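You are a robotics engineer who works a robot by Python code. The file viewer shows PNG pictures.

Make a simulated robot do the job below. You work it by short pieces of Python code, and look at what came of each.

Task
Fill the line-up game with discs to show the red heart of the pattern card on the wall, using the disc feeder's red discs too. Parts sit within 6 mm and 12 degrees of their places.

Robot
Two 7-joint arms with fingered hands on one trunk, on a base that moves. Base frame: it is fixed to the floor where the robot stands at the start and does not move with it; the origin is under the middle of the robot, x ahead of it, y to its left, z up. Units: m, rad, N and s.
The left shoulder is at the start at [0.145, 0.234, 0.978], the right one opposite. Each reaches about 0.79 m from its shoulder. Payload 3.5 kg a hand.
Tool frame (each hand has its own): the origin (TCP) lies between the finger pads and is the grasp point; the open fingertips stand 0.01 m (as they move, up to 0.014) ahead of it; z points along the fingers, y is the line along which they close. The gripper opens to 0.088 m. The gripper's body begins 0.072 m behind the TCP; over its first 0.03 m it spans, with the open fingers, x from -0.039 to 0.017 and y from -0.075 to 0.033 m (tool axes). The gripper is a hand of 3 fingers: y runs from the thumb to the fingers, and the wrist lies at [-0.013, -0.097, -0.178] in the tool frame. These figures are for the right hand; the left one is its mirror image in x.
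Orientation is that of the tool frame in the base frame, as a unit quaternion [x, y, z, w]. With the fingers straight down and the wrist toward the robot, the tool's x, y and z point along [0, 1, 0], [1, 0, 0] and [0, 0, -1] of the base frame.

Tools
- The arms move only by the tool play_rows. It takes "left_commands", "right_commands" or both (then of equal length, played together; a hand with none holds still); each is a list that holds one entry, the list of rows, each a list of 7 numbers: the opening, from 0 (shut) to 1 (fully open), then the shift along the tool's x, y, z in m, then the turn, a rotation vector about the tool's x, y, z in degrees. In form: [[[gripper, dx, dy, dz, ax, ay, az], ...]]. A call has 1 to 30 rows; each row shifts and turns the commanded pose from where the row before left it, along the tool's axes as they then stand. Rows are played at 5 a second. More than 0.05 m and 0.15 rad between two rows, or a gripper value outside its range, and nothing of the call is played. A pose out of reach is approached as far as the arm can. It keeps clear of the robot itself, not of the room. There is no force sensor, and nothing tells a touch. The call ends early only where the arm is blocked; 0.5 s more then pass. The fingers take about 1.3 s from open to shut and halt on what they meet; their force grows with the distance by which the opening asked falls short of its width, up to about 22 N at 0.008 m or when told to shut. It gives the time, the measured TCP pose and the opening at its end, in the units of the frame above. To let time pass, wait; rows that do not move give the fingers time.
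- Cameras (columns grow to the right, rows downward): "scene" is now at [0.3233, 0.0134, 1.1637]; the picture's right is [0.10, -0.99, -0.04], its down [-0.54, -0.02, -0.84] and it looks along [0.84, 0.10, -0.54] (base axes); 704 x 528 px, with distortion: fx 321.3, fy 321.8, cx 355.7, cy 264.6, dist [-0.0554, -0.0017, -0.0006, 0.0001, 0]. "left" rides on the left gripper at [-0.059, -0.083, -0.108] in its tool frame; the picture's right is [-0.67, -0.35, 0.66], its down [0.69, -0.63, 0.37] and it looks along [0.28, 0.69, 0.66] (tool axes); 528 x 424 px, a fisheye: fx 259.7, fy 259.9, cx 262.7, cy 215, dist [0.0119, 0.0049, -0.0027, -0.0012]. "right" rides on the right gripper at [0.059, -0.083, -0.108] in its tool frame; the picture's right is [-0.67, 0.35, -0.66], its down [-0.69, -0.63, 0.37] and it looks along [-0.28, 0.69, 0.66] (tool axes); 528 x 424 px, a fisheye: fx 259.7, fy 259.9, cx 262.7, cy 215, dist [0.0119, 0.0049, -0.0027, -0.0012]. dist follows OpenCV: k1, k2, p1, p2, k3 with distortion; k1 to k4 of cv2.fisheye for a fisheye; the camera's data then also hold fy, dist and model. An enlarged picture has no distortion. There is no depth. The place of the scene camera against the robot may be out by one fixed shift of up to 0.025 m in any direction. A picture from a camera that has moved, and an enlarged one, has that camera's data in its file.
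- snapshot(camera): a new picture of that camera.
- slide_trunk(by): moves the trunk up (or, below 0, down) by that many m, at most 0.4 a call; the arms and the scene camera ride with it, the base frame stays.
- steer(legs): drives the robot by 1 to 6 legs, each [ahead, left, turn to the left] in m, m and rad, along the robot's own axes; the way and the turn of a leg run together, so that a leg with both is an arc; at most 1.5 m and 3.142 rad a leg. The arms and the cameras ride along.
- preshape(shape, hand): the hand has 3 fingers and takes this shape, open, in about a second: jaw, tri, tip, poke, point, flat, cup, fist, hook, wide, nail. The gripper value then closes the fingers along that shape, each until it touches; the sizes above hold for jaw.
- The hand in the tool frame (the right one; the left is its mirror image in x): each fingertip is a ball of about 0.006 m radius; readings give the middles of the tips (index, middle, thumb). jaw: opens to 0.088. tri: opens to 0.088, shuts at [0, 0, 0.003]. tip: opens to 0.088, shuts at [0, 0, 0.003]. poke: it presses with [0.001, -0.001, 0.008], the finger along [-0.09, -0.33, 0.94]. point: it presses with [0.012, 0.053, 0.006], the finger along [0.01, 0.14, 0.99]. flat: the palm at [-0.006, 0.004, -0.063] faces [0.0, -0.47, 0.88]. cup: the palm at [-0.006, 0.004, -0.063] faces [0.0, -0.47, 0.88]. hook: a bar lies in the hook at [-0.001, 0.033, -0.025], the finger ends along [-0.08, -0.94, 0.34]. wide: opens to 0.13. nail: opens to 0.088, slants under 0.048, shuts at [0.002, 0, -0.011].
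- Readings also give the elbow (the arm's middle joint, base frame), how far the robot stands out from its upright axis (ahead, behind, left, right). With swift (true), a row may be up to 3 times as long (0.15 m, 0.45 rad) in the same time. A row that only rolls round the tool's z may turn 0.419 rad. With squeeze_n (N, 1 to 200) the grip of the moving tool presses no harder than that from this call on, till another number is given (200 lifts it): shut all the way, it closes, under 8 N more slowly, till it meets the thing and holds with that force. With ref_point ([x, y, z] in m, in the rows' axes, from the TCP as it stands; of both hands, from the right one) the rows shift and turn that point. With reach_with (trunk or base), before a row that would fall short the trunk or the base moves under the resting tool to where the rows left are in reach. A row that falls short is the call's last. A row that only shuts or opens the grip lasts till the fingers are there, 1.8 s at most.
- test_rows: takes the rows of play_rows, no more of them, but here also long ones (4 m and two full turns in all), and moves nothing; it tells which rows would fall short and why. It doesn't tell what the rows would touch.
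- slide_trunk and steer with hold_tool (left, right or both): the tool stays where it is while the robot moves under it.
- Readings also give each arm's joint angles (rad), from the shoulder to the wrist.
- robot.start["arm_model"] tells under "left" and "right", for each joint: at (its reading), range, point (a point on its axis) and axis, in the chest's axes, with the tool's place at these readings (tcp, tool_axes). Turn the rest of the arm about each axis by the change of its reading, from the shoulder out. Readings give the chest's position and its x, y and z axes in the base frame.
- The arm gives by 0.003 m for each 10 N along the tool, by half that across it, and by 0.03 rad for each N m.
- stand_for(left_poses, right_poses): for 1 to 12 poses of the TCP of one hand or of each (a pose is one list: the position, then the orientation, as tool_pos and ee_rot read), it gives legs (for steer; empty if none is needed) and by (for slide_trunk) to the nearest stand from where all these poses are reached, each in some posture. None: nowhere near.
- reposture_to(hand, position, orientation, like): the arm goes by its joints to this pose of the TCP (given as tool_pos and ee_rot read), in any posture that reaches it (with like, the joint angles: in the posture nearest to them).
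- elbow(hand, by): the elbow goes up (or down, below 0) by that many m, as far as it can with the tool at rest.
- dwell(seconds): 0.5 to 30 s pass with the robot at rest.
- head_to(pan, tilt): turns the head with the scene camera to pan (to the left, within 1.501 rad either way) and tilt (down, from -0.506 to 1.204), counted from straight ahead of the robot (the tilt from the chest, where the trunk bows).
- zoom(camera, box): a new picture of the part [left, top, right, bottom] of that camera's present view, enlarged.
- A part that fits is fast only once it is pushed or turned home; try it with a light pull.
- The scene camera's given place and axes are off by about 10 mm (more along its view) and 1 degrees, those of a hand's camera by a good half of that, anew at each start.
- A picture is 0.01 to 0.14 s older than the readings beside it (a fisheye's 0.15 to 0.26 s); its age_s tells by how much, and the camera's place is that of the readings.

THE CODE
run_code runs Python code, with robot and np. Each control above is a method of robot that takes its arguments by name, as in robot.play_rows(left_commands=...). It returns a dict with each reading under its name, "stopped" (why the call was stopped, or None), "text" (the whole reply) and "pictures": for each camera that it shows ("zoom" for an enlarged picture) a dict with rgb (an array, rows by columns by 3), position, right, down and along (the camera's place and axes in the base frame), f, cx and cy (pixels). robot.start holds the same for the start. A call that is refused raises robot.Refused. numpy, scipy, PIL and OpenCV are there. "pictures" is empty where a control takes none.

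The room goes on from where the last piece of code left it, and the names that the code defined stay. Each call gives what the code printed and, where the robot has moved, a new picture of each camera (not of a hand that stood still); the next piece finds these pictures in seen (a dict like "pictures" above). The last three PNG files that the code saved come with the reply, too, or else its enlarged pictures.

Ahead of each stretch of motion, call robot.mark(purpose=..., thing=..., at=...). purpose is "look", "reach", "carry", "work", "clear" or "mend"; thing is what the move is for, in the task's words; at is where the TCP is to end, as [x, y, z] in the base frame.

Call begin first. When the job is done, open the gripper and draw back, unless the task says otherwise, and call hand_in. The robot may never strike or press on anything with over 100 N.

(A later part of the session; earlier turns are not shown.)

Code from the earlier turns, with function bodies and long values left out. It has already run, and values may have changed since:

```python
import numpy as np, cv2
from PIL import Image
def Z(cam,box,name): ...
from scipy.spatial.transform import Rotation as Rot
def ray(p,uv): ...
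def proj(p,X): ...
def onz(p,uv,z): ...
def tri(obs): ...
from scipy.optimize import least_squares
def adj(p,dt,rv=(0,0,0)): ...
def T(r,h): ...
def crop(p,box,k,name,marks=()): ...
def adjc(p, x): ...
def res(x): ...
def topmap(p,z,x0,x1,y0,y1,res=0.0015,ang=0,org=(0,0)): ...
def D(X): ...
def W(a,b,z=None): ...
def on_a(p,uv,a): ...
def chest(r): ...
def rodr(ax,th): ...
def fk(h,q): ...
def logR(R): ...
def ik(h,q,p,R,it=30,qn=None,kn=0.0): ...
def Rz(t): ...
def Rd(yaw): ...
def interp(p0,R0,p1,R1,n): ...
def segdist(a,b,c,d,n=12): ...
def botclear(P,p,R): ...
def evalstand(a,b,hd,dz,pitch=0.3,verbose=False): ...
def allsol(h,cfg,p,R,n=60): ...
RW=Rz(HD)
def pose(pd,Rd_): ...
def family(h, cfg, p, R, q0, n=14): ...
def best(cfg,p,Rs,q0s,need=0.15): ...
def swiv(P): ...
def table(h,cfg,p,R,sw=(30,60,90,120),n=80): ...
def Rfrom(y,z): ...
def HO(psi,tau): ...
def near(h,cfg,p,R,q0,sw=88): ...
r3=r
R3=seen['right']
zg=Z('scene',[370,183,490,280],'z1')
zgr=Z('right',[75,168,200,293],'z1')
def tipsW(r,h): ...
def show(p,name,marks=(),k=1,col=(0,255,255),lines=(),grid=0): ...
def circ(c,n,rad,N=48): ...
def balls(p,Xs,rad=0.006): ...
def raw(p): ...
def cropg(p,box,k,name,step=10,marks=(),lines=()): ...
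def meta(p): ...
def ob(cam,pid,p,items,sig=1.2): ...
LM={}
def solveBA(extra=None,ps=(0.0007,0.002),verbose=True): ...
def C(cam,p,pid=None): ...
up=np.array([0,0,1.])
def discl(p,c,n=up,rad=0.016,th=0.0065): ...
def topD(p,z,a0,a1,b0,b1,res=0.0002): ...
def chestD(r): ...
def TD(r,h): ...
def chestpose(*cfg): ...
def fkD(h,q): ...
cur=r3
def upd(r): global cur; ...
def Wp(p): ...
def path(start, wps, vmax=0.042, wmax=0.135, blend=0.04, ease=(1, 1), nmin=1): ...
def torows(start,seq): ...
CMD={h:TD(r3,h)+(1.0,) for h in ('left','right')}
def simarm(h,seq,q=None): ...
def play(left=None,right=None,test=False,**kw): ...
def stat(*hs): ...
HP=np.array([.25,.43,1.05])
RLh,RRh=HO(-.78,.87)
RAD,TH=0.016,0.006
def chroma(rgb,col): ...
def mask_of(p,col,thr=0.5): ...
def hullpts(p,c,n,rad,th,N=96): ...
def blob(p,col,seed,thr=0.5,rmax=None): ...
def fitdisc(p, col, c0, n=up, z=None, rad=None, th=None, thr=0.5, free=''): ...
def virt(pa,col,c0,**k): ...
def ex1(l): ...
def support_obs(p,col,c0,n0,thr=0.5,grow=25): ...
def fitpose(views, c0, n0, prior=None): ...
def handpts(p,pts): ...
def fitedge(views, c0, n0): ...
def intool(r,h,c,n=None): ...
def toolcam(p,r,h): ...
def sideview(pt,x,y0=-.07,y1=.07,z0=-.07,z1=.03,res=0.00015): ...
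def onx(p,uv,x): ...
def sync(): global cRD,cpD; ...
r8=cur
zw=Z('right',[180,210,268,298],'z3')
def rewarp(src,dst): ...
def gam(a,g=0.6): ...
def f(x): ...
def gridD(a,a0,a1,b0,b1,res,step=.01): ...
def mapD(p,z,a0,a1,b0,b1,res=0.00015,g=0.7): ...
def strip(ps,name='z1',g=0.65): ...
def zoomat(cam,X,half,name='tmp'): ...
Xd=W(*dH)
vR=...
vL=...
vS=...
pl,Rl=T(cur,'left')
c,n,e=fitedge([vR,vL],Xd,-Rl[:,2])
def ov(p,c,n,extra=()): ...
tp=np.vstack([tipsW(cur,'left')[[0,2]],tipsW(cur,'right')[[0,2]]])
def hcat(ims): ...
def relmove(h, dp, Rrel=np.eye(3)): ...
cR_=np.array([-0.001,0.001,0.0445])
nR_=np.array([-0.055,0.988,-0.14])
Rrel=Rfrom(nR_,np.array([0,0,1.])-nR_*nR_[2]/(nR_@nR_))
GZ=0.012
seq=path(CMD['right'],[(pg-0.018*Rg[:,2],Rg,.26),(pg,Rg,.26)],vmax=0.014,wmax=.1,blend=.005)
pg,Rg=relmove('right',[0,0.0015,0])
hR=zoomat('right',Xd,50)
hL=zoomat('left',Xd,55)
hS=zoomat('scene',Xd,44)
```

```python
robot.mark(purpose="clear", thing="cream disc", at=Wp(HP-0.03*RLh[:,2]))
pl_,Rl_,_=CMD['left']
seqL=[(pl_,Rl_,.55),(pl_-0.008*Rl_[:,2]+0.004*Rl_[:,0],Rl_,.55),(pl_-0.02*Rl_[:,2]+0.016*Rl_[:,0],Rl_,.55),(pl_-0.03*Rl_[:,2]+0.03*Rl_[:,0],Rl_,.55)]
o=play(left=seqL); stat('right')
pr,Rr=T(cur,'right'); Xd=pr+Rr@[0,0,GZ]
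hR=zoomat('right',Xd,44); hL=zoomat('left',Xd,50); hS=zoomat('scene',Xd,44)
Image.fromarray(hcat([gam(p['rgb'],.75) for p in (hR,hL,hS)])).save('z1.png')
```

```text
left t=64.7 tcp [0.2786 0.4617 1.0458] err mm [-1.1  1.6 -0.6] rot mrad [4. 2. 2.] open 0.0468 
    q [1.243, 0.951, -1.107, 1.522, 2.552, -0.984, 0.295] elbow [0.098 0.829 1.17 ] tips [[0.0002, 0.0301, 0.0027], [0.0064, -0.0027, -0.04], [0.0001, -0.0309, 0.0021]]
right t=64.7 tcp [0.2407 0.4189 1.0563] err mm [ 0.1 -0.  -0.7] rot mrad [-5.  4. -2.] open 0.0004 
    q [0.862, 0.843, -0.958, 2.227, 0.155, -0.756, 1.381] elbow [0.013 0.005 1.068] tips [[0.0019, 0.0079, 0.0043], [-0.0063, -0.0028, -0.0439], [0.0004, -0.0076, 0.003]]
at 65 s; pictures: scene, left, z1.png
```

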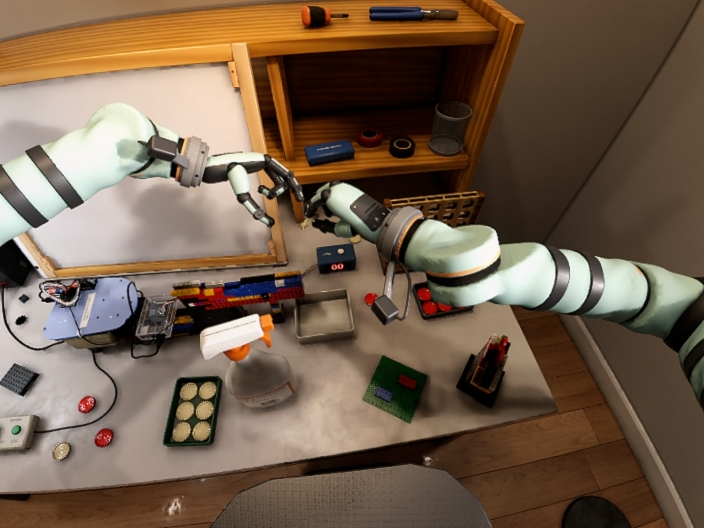

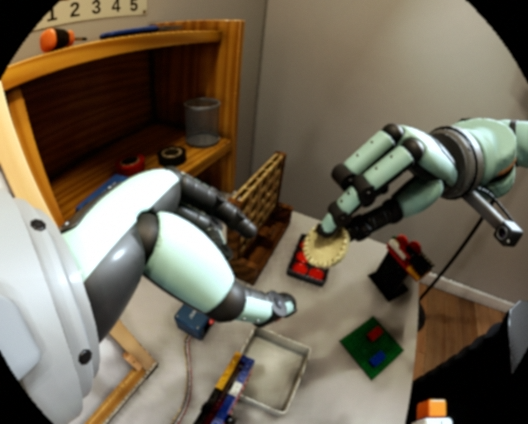

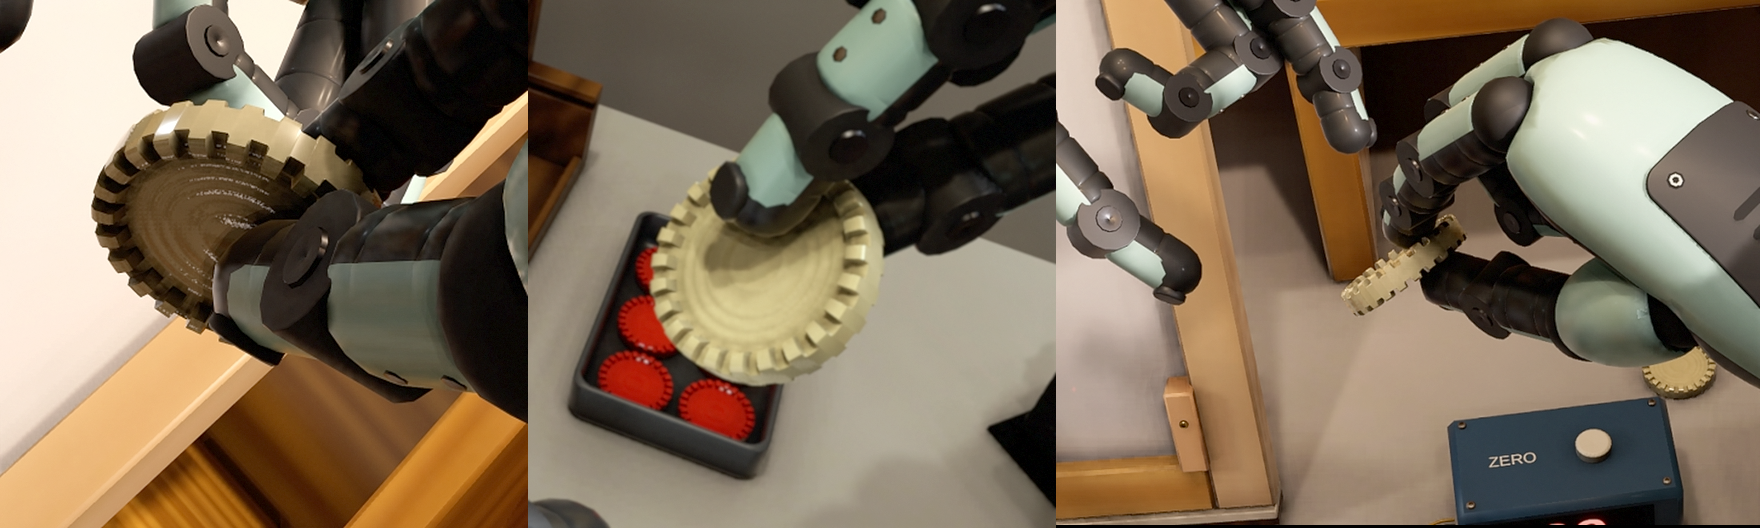

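```python
r10=cur
sh=lambda pts,dx:[(x-dx,y) for x,y in pts]
vR=(C('right',hR),[(92,210),(94,188),(104,165),(118,143),(137,120),(160,107),(188,101),(218,101),(247,106),(277,114),(302,126),(96,235),(107,260),(122,283),(145,298),(168,316),(195,331)])
vL=(C('left',hL),sh([(651,280),(653,250),(662,220),(680,196),(703,178),(850,183),(872,212),(883,250),(881,290),(869,323),(848,353),(820,372),(790,383),(757,385),(725,378),(697,362),(673,341),(656,312)],528))
vS=(C('scene',hS),sh([(1341,295),(1352,281),(1366,270),(1382,257),(1452,215),(1461,225),(1467,236),(1456,247),(1404,291),(1386,302),(1370,311),(1358,316),(1348,307)],1056))
for nm,vw in (('R',[vR]),('L',[vL]),('S',[vS]),('RL',[vR,vL])):
    c,n,e=fitedge(vw,Xd,Rr[:,1]); print(nm,intool(cur,'right',c,n),round(e,2))
ims=[]
for v in (vR,vL,vS):
    c,n,e=fitedge([v],Xd,Rr[:,1]); ims.append(ov(v[0],c,n,balls(v[0],tipsW(cur,'right')[[0,2]])))
Image.fromarray(hcat(ims)).save('z1.png')
```

```text
R (array([0.0021, 0.0027, 0.0164]), array([0.0011, 0.9961, 0.0885])) 1.01
L (array([-0.0016, -0.0035,  0.0142]), array([0.0684, 0.993 , 0.096 ])) 1.18
S (array([0.0008, 0.0005, 0.0135]), array([0.0193, 0.9968, 0.0778])) 0.59
RL (array([0.0024, 0.0015, 0.0144]), array([0.0117, 0.9959, 0.0901])) 4.63
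at 65 s; pictures: z1.png
```

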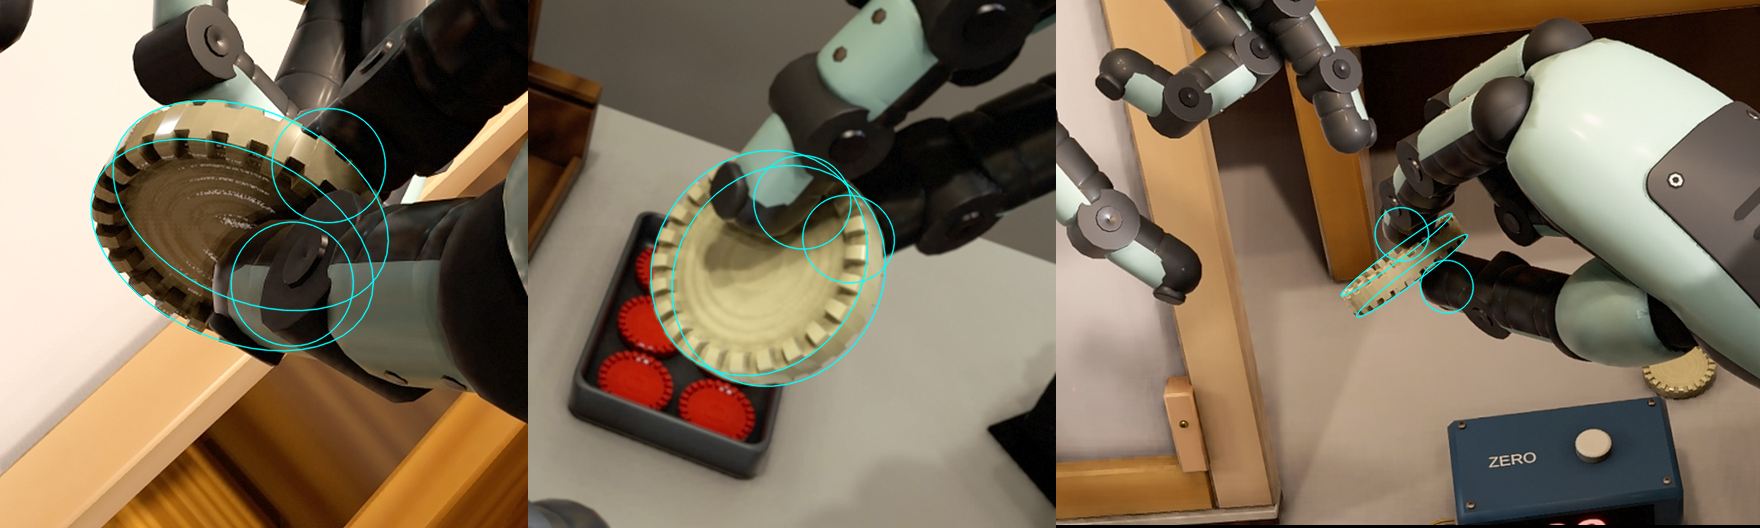

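```python
def slots():
    G=np.array([(D(LM['gb%d'%i])+D(LM['gf%d'%i]))/2 for i in range(6)])
    mid=G.mean(0); u=np.polyfit(np.arange(6),G,1)[0]; u[2]=0; u/=np.linalg.norm(u)
    return np.array([mid+u*0.037*(k-2) for k in range(5)]),np.array([-u[1],u[0],0])
SL,SN=slots(); print(SL,SN,np.mean([D(LM['gb%d'%i])[0]-D(LM['gf%d'%i])[0] for i in range(6)]))
def insert_pose(col,cT,nT,h):
    # hand pose that puts the held disc's lowest point h above the slot's mouth
    nT=np.array(nT)/np.linalg.norm(nT); Rdisc=Rfrom(nT,np.array([0,0,1.])-nT*nT[2])
    R=Rfrom(SN,(0,0,-1))@Rdisc.T
    return SL[col-1]+np.array([0,0,RAD+h])-R@np.array(cT),R
cT=np.array([.001,.0005,.0145]); nT=np.array([.01,.996,.085])
pi_,Ri=insert_pose(2,cT,nT,0.008)
robot.mark(purpose="carry", thing="cream disc to column 2", at=Wp(pi_-np.array([0,0,.02])))
sync()
seq=path(CMD['right'],[(pi_+np.array([-0.01,0.02,.05]),Ri,0),(pi_,Ri,0)],vmax=0.036,blend=.03)
simarm('right',seq)
o=play(right=seq,squeeze_n=3)
Xs=W(*SL[1])
iR=zoomat('right',Xs+[0,0,.008],62,'z1'); iS=zoomat('scene',Xs,44,'z2'); iL=zoomat('left',Xs,44,'z3')
```

```text
[[0.3954 0.2488 0.9218]
 [0.3953 0.2118 0.9218]
 [0.3952 0.1748 0.9218]
 [0.3951 0.1378 0.9218]
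 [0.395  0.1008 0.9218]] [ 1.     -0.0028  0.    ] 0.008560538891671604
right 11 rows; bottle 0.097 margin 0.28 err 0.0002 |q6| 0.79 dq 0.15 [ 1.2   0.9  -1.11  1.54  1.14 -1.24  1.34] elbow [0.06 0.01 1.15]
right t=67.4 tcp [0.3921 0.2108 0.9601] err mm [-1.5  0.  -0.1] rot mrad [2. 6. 3.] open 0.0005 
    q [1.218, 0.913, -1.124, 1.545, 1.148, -1.223, 1.335] elbow [0.057 0.014 1.155] tips [[0.0013, 0.0067, 0.0041], [-0.0063, -0.0028, -0.0439], [0.0009, -0.0082, 0.0025]]
at 67 s; pictures: scene, right, z1.png, z2.png, z3.png
```

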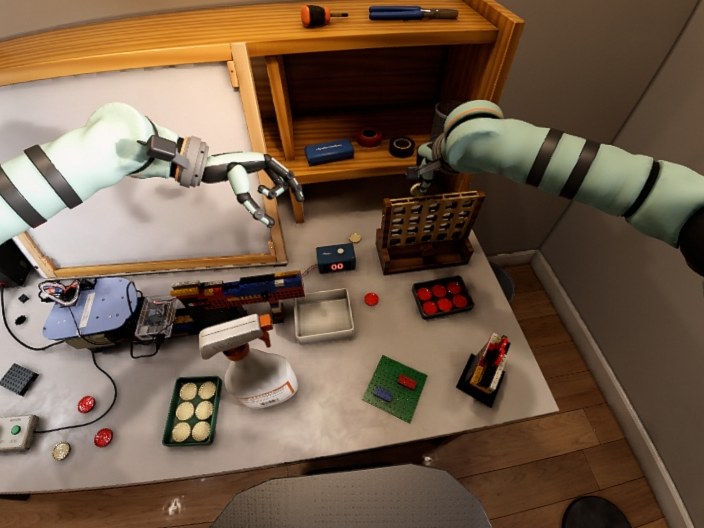

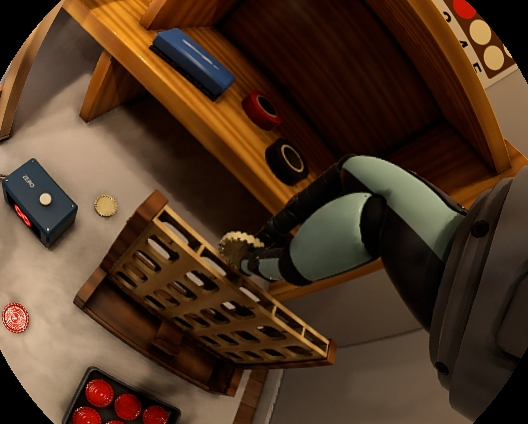

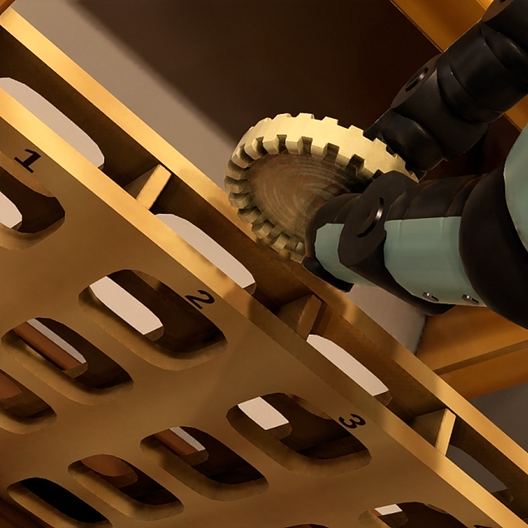

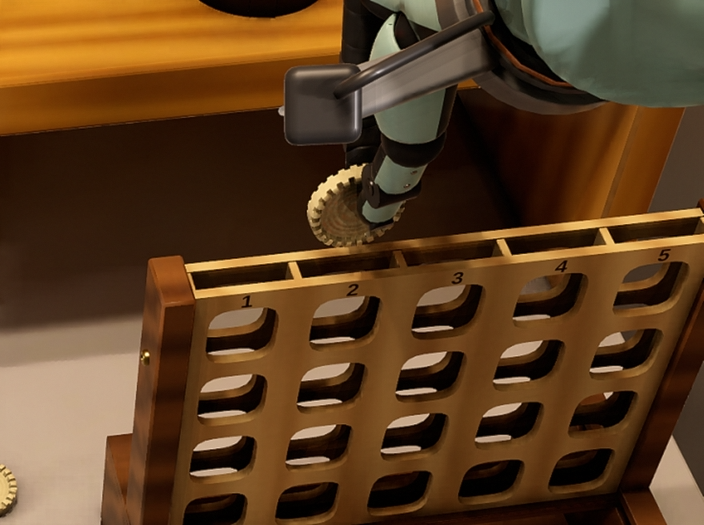

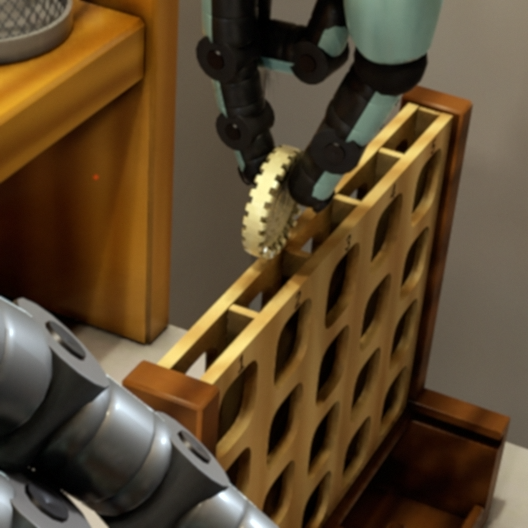

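```python
r11=cur
GO=W(*SL[2]); gw=RW@SN; gu=np.array([gw[1],-gw[0],0]); GR_=np.stack([gu,gw,up],1)   # game frame: u to the right, w away, v up
def G2W(X): return GO+np.array(X)@GR_.T
def W2G(X): return (np.array(X)-GO)@GR_
def rect(p,org,e1,e2,r1,r2,res):
    A,B=np.meshgrid(np.arange(r1[0],r1[1],res),np.arange(r2[0],r2[1],-res))
    X=np.array(org)+A.reshape(-1,1)*np.array(e1)+B.reshape(-1,1)*np.array(e2)
    uv=proj(p,G2W(X)).astype(np.float32)
    return cv2.remap(p['rgb'],uv[:,0].reshape(A.shape),uv[:,1].reshape(A.shape),cv2.INTER_CUBIC)
def ticks(a,r1,r2,res,step=0.005):
    a=np.ascontiguousarray(a)
    for x in np.arange(np.ceil(r1[0]/step)*step,r1[1],step):
        c_=int(round((x-r1[0])/res)); cv2.line(a,(c_,0),(c_,10 if round(x/step)%2 else 20),(0,255,255),1)
    for y in np.arange(np.ceil(r2[1]/step)*step,r2[0],step):
        r_=int(round((r2[0]-y)/res)); 
        for x0 in range(0,a.shape[1],100): cv2.line(a,(x0,r_),(x0+(20 if abs(y)<1e-6 else 8),r_),(0,255,255),1)
    return a
iRw=Z('right',[140,180,340,380],'tmp')
rows=[]
for p in (C('right',zgr,'r3'),C('right',iRw),C('right',iR),C('left',iL),C('scene',iS)):
    rows.append(ticks(gam(rect(p,(0,0,0),(1,0,0),(0,1,0),(-.11,.11),(.015,-.015),.00015),.8),(-.11,.11),(.015,-.015),.00015))
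Image.fromarray(np.vstack(rows)).save('z1.png')
Image.fromarray(ticks(gam(rect(C('scene',zg),(0,-.0073,0),(1,0,0),(0,0,1),(-.11,.11),(.01,-.15),.0002),.7),(-.11,.11),(.01,-.15),.0002)).save('z2.png')
```

```text
at 67 s; pictures: tmp.png, z1.png, z2.png
```

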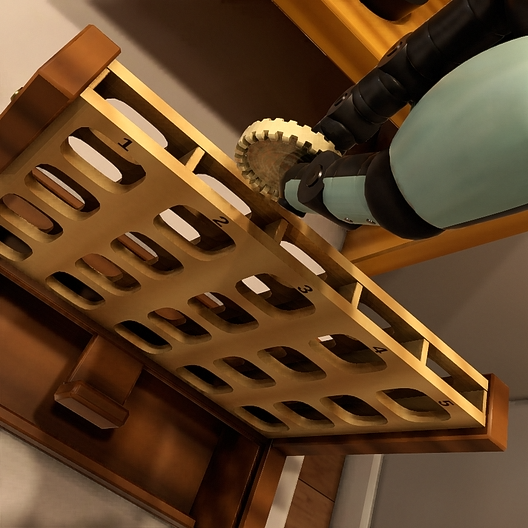

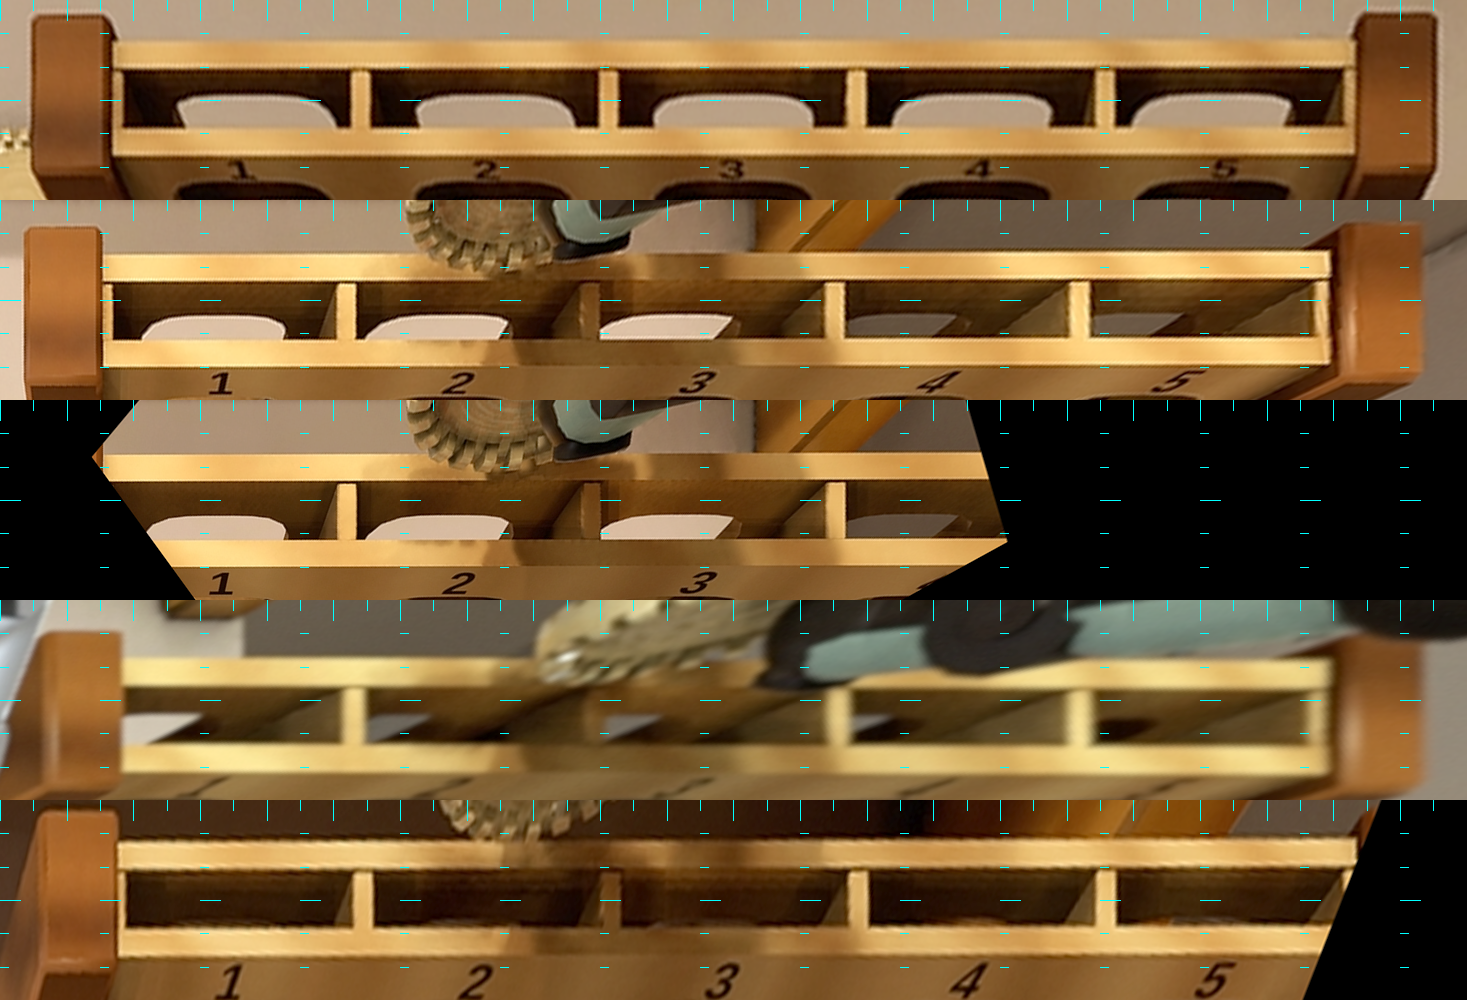

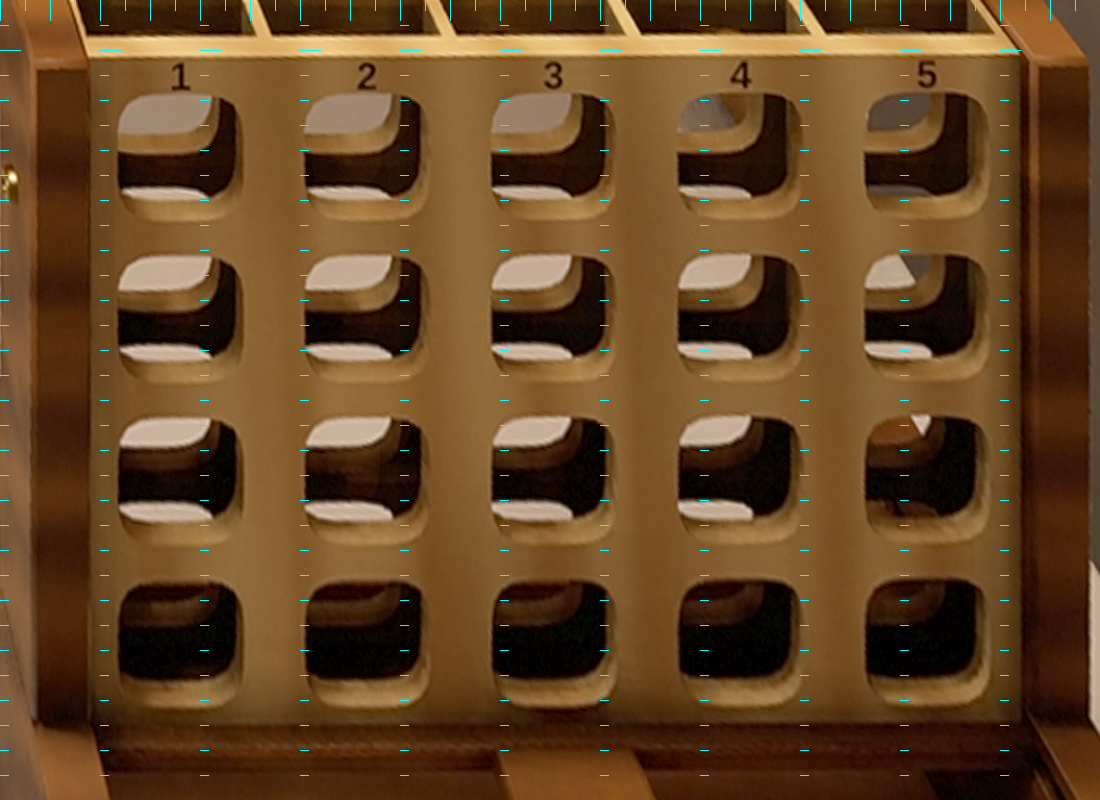

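```python
from scipy.ndimage import gaussian_filter1d
def shiftcam(p,x):
    q=dict(p); Rx=Rot.from_rotvec(GR_@np.array(x[3:6])).as_matrix()
    q['position']=GO+Rx@(p['position']-GO)+GR_@np.array(x[:3])
    for k in ('right','down','along'): q[k]=Rx@p[k]
    return q
def register(ps,x0=None,search=0.0035,verbose=True):
    x=np.zeros(6) if x0 is None else np.array(x0,float); res=0.0001
    for it in range(3):
        obs=[]
        for p in ps:
            q=shiftcam(p,x); h,w=p['rgb'].shape[:2]
            inside=lambda X:all(0<=uv[0]<w and 0<=uv[1]<h for uv in np.atleast_2d(proj(q,G2W(X))))
            sr=search if it==0 else 0.001
            for k in range(-2,3):
                for du in (-.008,.008):
                    u=k*.037+du
                    if not inside([(u-.007,-.012,0),(u+.007,.012,0),(u-.007,.012,0),(u+.007,-.012,0)]): continue
                    a=rect(q,(u,0,0),(1,0,0),(0,1,0),(-.007,.007),(.014,-.014),res).astype(float).mean(2)
                    pr=np.gradient(gaussian_filter1d(np.median(np.log(a+15),1),2)); ws=.014-res*np.arange(len(pr))
                    ds=np.arange(-sr,sr,res/4); I=lambda w_:np.interp(-(w_+ds),-ws,pr)
                    e=np.array([I(.0084),-I(.0044),I(-.0044),-I(-.0084)]); sc=np.minimum(e,0.06).sum(0)+0.2*e.sum(0); i=sc.argmax()
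                    if np.sort(e[:,i])[1]>0.015 and 0<i<len(ds)-1: obs.append((p,proj(q,G2W((u,ds[i],0))),1,0.0))
            for u in (-.0555,-.0185,.0185,.0555):
                if not inside([(u-.006,-.005,0),(u+.006,.005,0)]): continue
                w0=0 if it else -.001
                a=rect(q,(u,w0,0),(1,0,0),(0,1,0),(-.008,.008),(.002,-.002),res).astype(float).mean(2)
                pr=np.gradient(gaussian_filter1d(np.median(np.log(a+15),0),2)); us=-.008+res*np.arange(len(pr))
                sr2=search*1.4 if it==0 else 0.001
                ds=np.arange(-sr2,sr2,res/4); e=np.array([np.interp(ds-.0015,us,pr),-np.interp(ds+.0015,us,pr)]); sc=e.min(0)+.3*e.sum(0); i=sc.argmax()
                if e[:,i].min()>0.025 and 0<i<len(ds)-1: obs.append((p,proj(q,G2W((u+ds[i],w0,0))),0,u))
        def f(y):
            o=[(W2G(onz(shiftcam(p,y),uv,GO[2]))[ax]-val)/0.00008 for p,uv,ax,val in obs]
            return np.concatenate([o,y[:3]/0.004,y[3:]/0.004])
        so=least_squares(f,x,x_scale=1e-3,loss='soft_l1'); x=so.x
    if verbose: print('reg',np.round(x*1e3,2),'n',sum(o[2] for o in obs),sum(1-o[2] for o in obs),'rms mm %.2f'%(np.sqrt((so.fun[:-6]**2).mean())*.08))
    return x
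xR=register([C('right',iRw),C('right',iR)]); xL=register([C('left',iL)]); xS=register([C('scene',iS)])
qR,qL,qS=shiftcam(C('right',iR),xR),shiftcam(C('left',iL),xL),shiftcam(C('scene',iS),xS)
cropg(qR,(200,90,440,290),4,'z1'); cropg(qL,(220,130,340,280),5,'z2'); cropg(qS,(290,150,420,270),5,'z3')
```

```text
reg [ 2.15  0.22  1.48 -0.05  1.69 -1.3 ] n 12 7 rms mm 0.07
reg [-1.67  0.72  2.76 -0.1  -5.35 -0.1 ] n 8 3 rms mm 0.14
reg [ 0.63  0.9  -1.34 -0.06  1.36 -0.73] n 9 4 rms mm 0.05
at 67 s; pictures: z1.png, z2.png, z3.png
```

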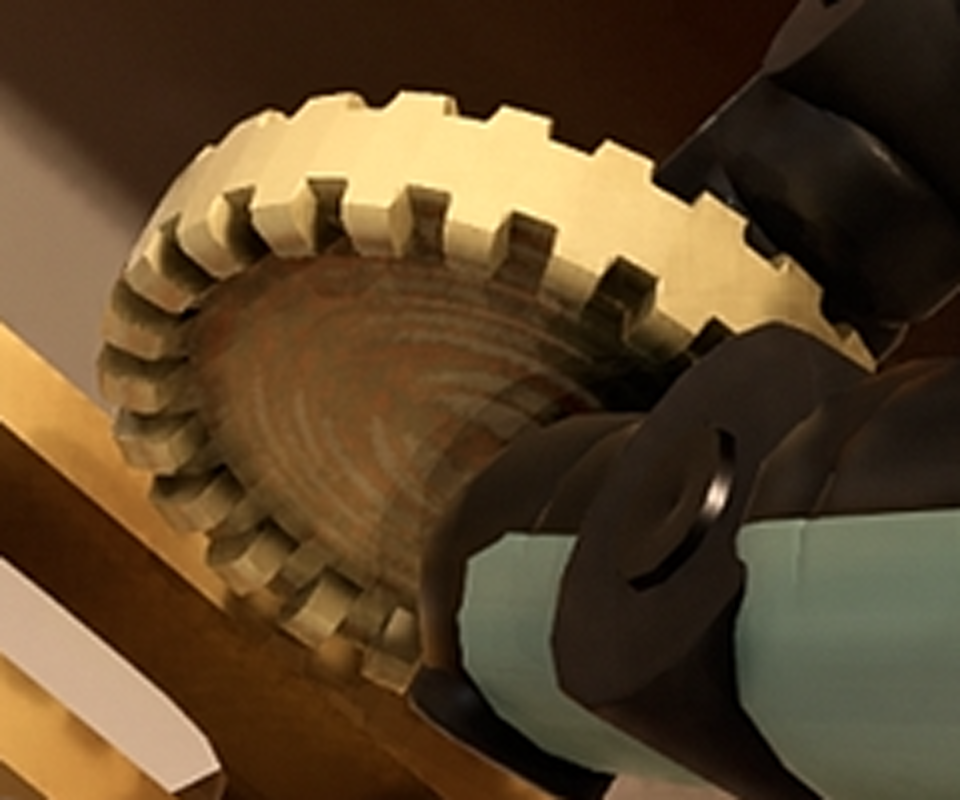

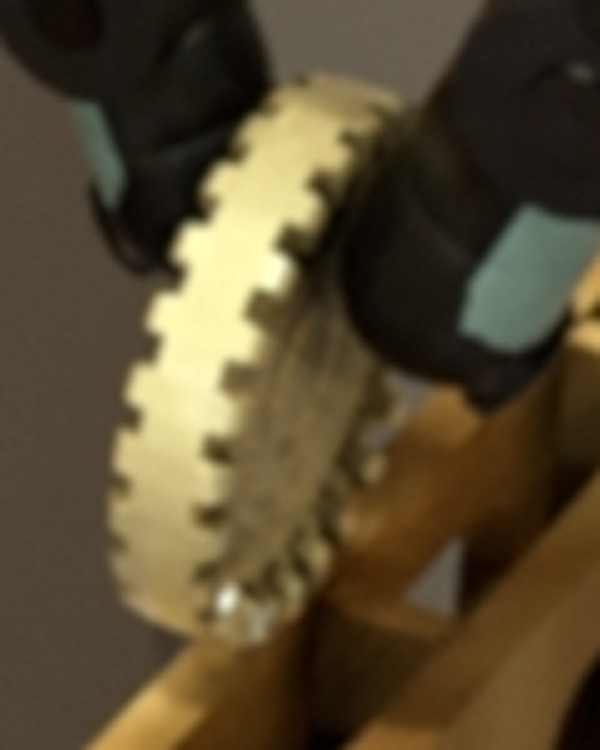

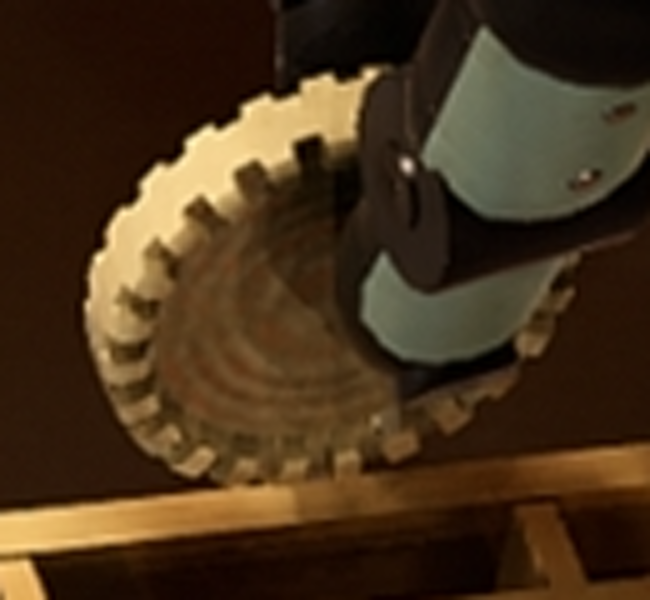

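```python
def unc(pts,x0,y0,k): return [((x+.5)/k-.5+x0,(y+.5)/k-.5+y0) for x,y in pts]
eR=unc([(97,370),(104,320),(125,270),(150,215),(200,150),(262,111),(315,96),(355,92),(403,90),(447,93),(505,104),(550,117),(608,139),(654,161),(708,190),(748,219),(790,255),(822,290),(852,325),(876,368),(112,438),(148,500),(206,566),(278,628),(312,651),(362,678),(402,695)],200,90,4)
eL=unc([(108,560),(106,515),(112,450),(124,380),(146,312),(172,240),(201,180),(235,130),(275,85),(315,70),(360,78),(400,100),(125,605),(190,638),(250,648),(290,622),(325,570),(356,520),(385,462)],220,130,5)
eS=unc([(82,315),(87,268),(105,222),(140,178),(187,135),(243,97),(300,75),(360,66),(92,360),(115,410),(150,455),(195,478),(245,486),(295,484),(350,476),(408,457),(462,428),(508,392),(545,350),(573,298)],290,150,5)
def fitedge2(views,c0,n0,free=False):
    n0=np.array(n0,float); u=np.cross(n0,[1,.1,.2]); u/=np.linalg.norm(u); v=np.cross(n0,u)
    A=np.linspace(0,2*np.pi,360,endpoint=False); DD=np.stack([np.cos(A),np.sin(A)],1)
    def un(x):
        n=n0+x[3]*u+x[4]*v; return x[:3],n/np.linalg.norm(n),(x[5] if free else RAD),(x[6] if free else TH)
    def f(x):
        c,n,r_,t_=un(x); o=[]
        for p,pts in views:
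            h=(hullpts(p,c,n,r_,t_,200)@DD.T).max(0); o.append((np.array(pts)@DD.T-h).max(1))
        return np.concatenate(o+[x[3:5]/0.5])
    so=least_squares(f,list(c0)+[0,0,RAD,TH],x_scale=[1e-3]*3+[.05]*2+[1e-3]*2,loss='soft_l1')
    return un(so.x)+(np.sqrt((so.fun**2).mean()),)
c0=G2W((-.037,0,.024))
for nm,vw,fr in (('RLS free',[(qR,eR),(qL,eL),(qS,eS)],True),('RLS',[(qR,eR),(qL,eL),(qS,eS)],False),('R',[(qR,eR)],False),('RS',[(qR,eR),(qS,eS)],False),('RL',[(qR,eR),(qL,eL)],False)):
    c,n,r_,t_,e=fitedge2(vw,c0,gw,fr); print(nm,np.round(W2G(c)*1e3,2),n@GR_,round(r_*1e3,2),round(t_*1e3,2),round(e,2))
```

```text
RLS free [-37.73   0.41  25.7 ] [0.0072 0.9996 0.0276] 16.46 4.43 1.09
RLS [-38.09   0.06  26.11] [-0.0131  0.998   0.0611] 16.0 6.0 1.22
R [-37.9    0.76  25.32] [-0.0185  0.9983  0.0559] 16.0 6.0 0.38
RS [-37.45   1.73  24.2 ] [-0.0147  0.9989  0.0446] 16.0 6.0 0.48
RL [-38.22  -0.14  26.42] [-0.014   0.9977  0.066 ] 16.0 6.0 1.21
at 67 s; pictures: none, as the robot has not moved
```

```python
def correct(cG,nG,col,h):
    # measured disc (game frame) -> commanded hand pose with the disc square, its lowest point h over the mouth
    p,R,g=CMD['right']; pm,Rm=TD(cur,'right')
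    cD=D(G2W(cG)); nD=RW.T@(GR_@np.array(nG)); nD/=np.linalg.norm(nD)
    ax=np.cross(nD,SN); Rc=Rot.from_rotvec(ax).as_matrix()
    tgt=SL[col-1]+np.array([0,0,RAD+h])
    return p+(tgt-(pm+Rc@(cD-pm))),Rc@R
pn,Rn=correct(np.array([-38.0,0.2,25.8])*1e-3,[-.015,.998,.055],2,0.002)
o=play(right=path(CMD['right'],[(pn,Rn,0)],vmax=0.006),squeeze_n=3)
def slotviews(col,left=True):
    Xs=W(*SL[col-1]); out={}
    out['Rw']=zoomat('right',W(*SL[min(3,max(1,col-1))]),100); out['R']=zoomat('right',Xs+[0,0,.008],56); out['S']=zoomat('scene',Xs,44)
    if left: out['L']=zoomat('left',Xs,44)
    return out
V=slotviews(2)
xR=register([C('right',V['Rw']),C('right',V['R'])],xR,0.002); xL=register([C('left',V['L'])],xL,.002); xS=register([C('scene',V['S'])],xS,.002)
qR,qL,qS=shiftcam(C('right',V['R']),xR),shiftcam(C('left',V['L']),xL),shiftcam(C('scene',V['S']),xS)
def cropat(p,X,half,k,lines=(),g=.8):
    uv=proj(p,X); h,w=p['rgb'].shape[:2]; x0=int(np.clip(uv[0]-half,0,w-2*half)); y0=int(np.clip(uv[1]-half,0,h-2*half))
    return cropg(dict(rgb=gam(p['rgb'],g)),(x0,y0,x0+2*half,y0+2*half),k,None,lines=lines)
def dl(p,c,n): return discl(p,c+n*TH/2,n,th=TH)
ce=G2W((-.037,0,.018))
Image.fromarray(hcat([cropat(qR,ce,140,2,dl(qR,ce,gw)),cropat(qL,ce,80,3.5,dl(qL,ce,gw)),cropat(qS,ce,70,4,dl(qS,ce,gw))])).save('z1.png')
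```

```text
right t=68.3 tcp [0.3954 0.2099 0.9512] err mm [ 1.3  0.1 -1.4] rot mrad [ 3. -2. -1.] open 0.0005 
    q [1.232, 0.887, -1.131, 1.484, 1.208, -1.243, 1.307] elbow [0.064 0.022 1.156] tips [[0.0013, 0.0067, 0.0041], [-0.0063, -0.0028, -0.0439], [0.0009, -0.0082, 0.0025]]
reg [ 1.01  0.21  1.19 -0.03  0.55  0.79] n 8 7 rms mm 0.08
reg [-1.48  0.76  2.45 -0.03 -6.23  0.23] n 6 3 rms mm 0.07
reg [ 0.46  0.87 -1.24 -0.04  0.79 -0.84] n 8 4 rms mm 0.05
at 68 s; pictures: scene, right, z1.png
```

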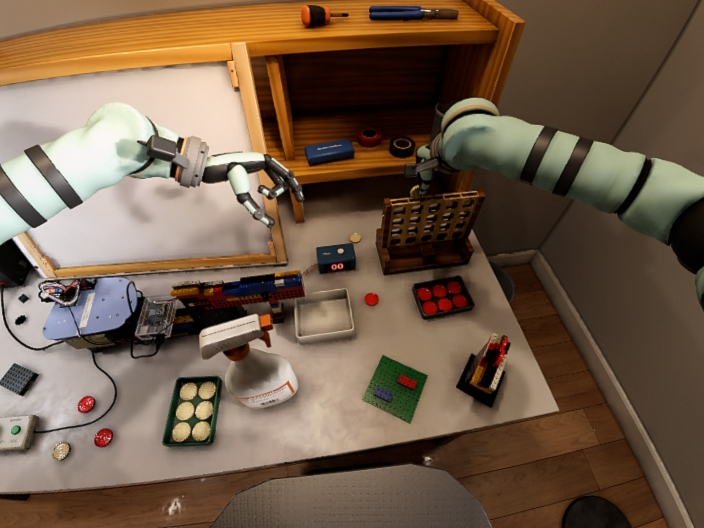

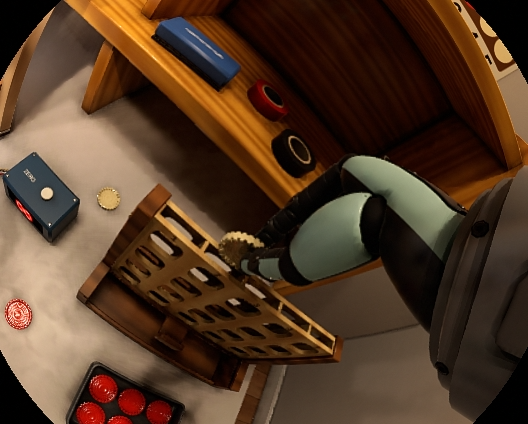

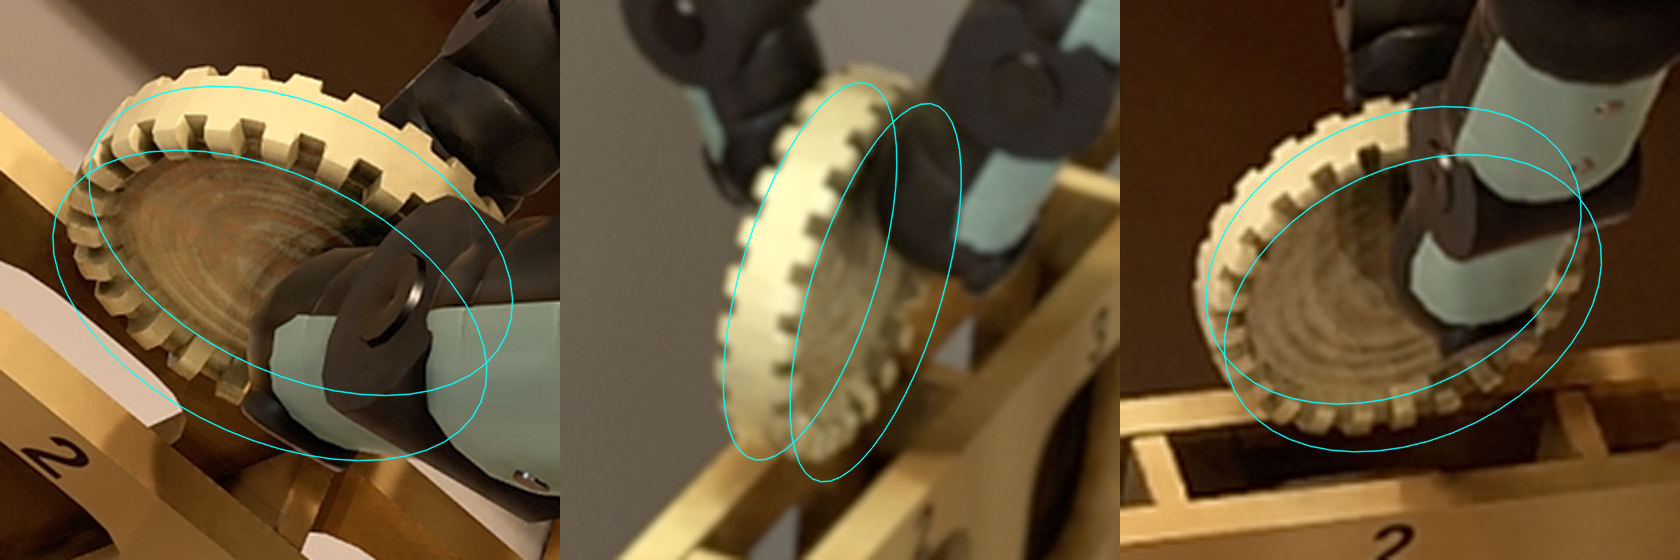

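```python
def camR(q): return np.stack([q['right'],q['down'],q['along']],1)
def fitR(q,pts,c0,n0):
    c,n,_,_,e=fitedge2([(q,pts)],c0,n0); return c,n,e
# disc in the (calibrated) tool frame, from the three-view fit one step earlier
qprev=shiftcam(C('right',iR),[2.15e-3,.22e-3,1.48e-3,-.05e-3,1.69e-3,-1.3e-3]); base=C('right',iR)
def unshift(X,x): 
    Rx=Rot.from_rotvec(GR_@np.array(x[3:6])).as_matrix(); return GO+Rx.T@(X-GO-GR_@np.array(x[:3]))
def doshift(X,x):
    Rx=Rot.from_rotvec(GR_@np.array(x[3:6])).as_matrix(); return GO+Rx@(X-GO)+GR_@np.array(x[:3])
def fullcam(cam): return C(cam,robot.snapshot(camera=cam)['pictures'][cam])
F11=C('right',seen['right']) # present frame, same mount
x11=np.array([2.15,.22,1.48,-.05,1.69,-1.3])*1e-3
cT,nT=intool(r11,'right',unshift(G2W(np.array([-38.0,0.2,25.8])*1e-3),x11),GR_@np.array([-.015,.998,.055])); print(cT,nT)
def discG(x,r=None):
    p,R=T(r or cur,'right'); Rx=Rot.from_rotvec(GR_@np.array(x[3:6])).as_matrix()
    return W2G(doshift(p+R@cT,x)),(Rx@R@nT)@GR_
cG,nG=discG(xR); print(cG*1e3,nG)
c,n=G2W(cG),GR_@nG
Image.fromarray(hcat([cropat(qR,c,140,2,dl(qR,c,n)),cropat(qL,c,80,3.5,dl(qL,c,n)),cropat(qS,c,70,4,dl(qS,c,n))])).save('z1.png')
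```

```text
[0.0042 0.002  0.0143] [0.0217 0.9991 0.0246]
[-38.2433   2.8165  16.4339] [0.0038 0.9996 0.0076]
at 68 s; pictures: z1.png
```

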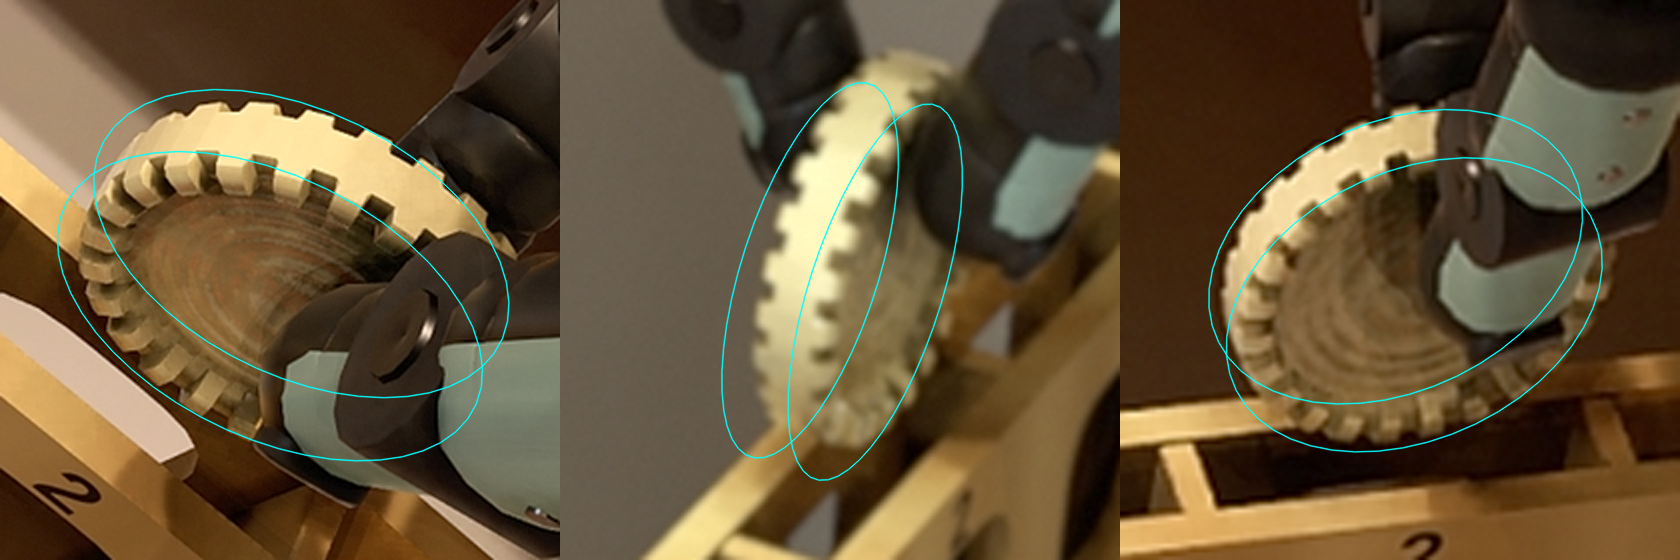

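```python
sn=robot.snapshot(camera='right'); print([k for k in sn.keys()]); print(sn['text'][:600])
pc=sn['pictures']['right']
for nm,r_,p_ in (('r11',r11,iR),('now',cur,V['R']),('snap',cur,pc),('r10',r10,hR),('r3',r3,R3),('r8',r8,zw)):
    p,R=T(r_,'right'); print(nm,R.T@(p_['position']-p),R.T@p_['along'],p_['age_s'])
def incam(q,c,n): M=camR(q); return M.T@(c-q['position']),M.T@n
def outcam(q,cc,nc): M=camR(q); return q['position']+M@cc,M@nc
cc,nc=incam(qprev,G2W(np.array([-38.0,0.2,25.8])*1e-3),GR_@np.array([-.015,.998,.055]))
print(camR(qprev).round(4),camR(qR).round(4))
Image.fromarray(np.hstack([rewarp(C('right',iR),dict(C('right',iR))),V['R']['rgb']])).save('z1.png')
```

```text
['stopped', 'text', 'taken', 'pictures']
taken
r11 [ 0.0593 -0.083  -0.107 ] [-0.2848  0.6966  0.6586] 0.208
now [ 0.058  -0.084  -0.1096] [-0.2827  0.695   0.6611] 0.19
snap [ 0.058  -0.084  -0.1096] [-0.2827  0.695   0.6611] 0.19
r10 [ 0.0581 -0.0835 -0.1066] [-0.287   0.6939  0.6603] 0.211
r3 [ 0.0577 -0.082  -0.108 ] [-0.2845  0.6944  0.661 ] 0.19
r8 [ 0.0564 -0.0838 -0.1066] [-0.2828  0.6922  0.664 ] 0.199
[[ 0.6247 -0.1029  0.7741]
 [-0.3848 -0.9031  0.1904]
 [ 0.6795 -0.4168 -0.6038]] [[ 0.6471 -0.1329  0.7507]
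 [-0.3743 -0.9132  0.161 ]
 [ 0.6642 -0.3852 -0.6407]]
at 68 s; pictures: z1.png
```

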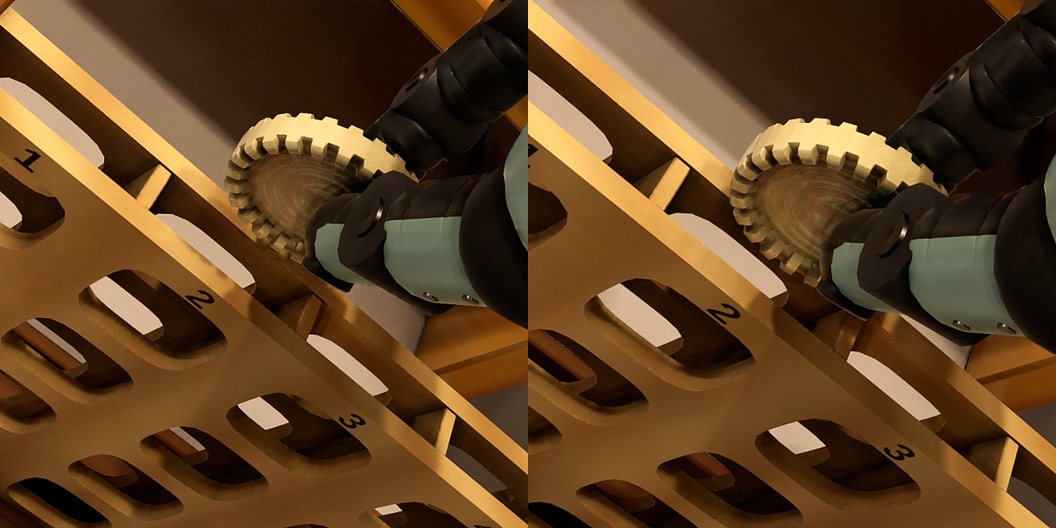

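```python
c,n=outcam(qR,cc,nc); print(W2G(c)*1e3,n@GR_)
Image.fromarray(hcat([cropat(qR,c,140,2,dl(qR,c,n)),cropat(qL,c,80,3.5,dl(qL,c,n)),cropat(qS,c,70,4,dl(qS,c,n))])).save('z1.png')
```

```text
[-37.1791   1.4937  18.6522] [-0.0004  0.9996  0.0041]
at 68 s; pictures: z1.png
```

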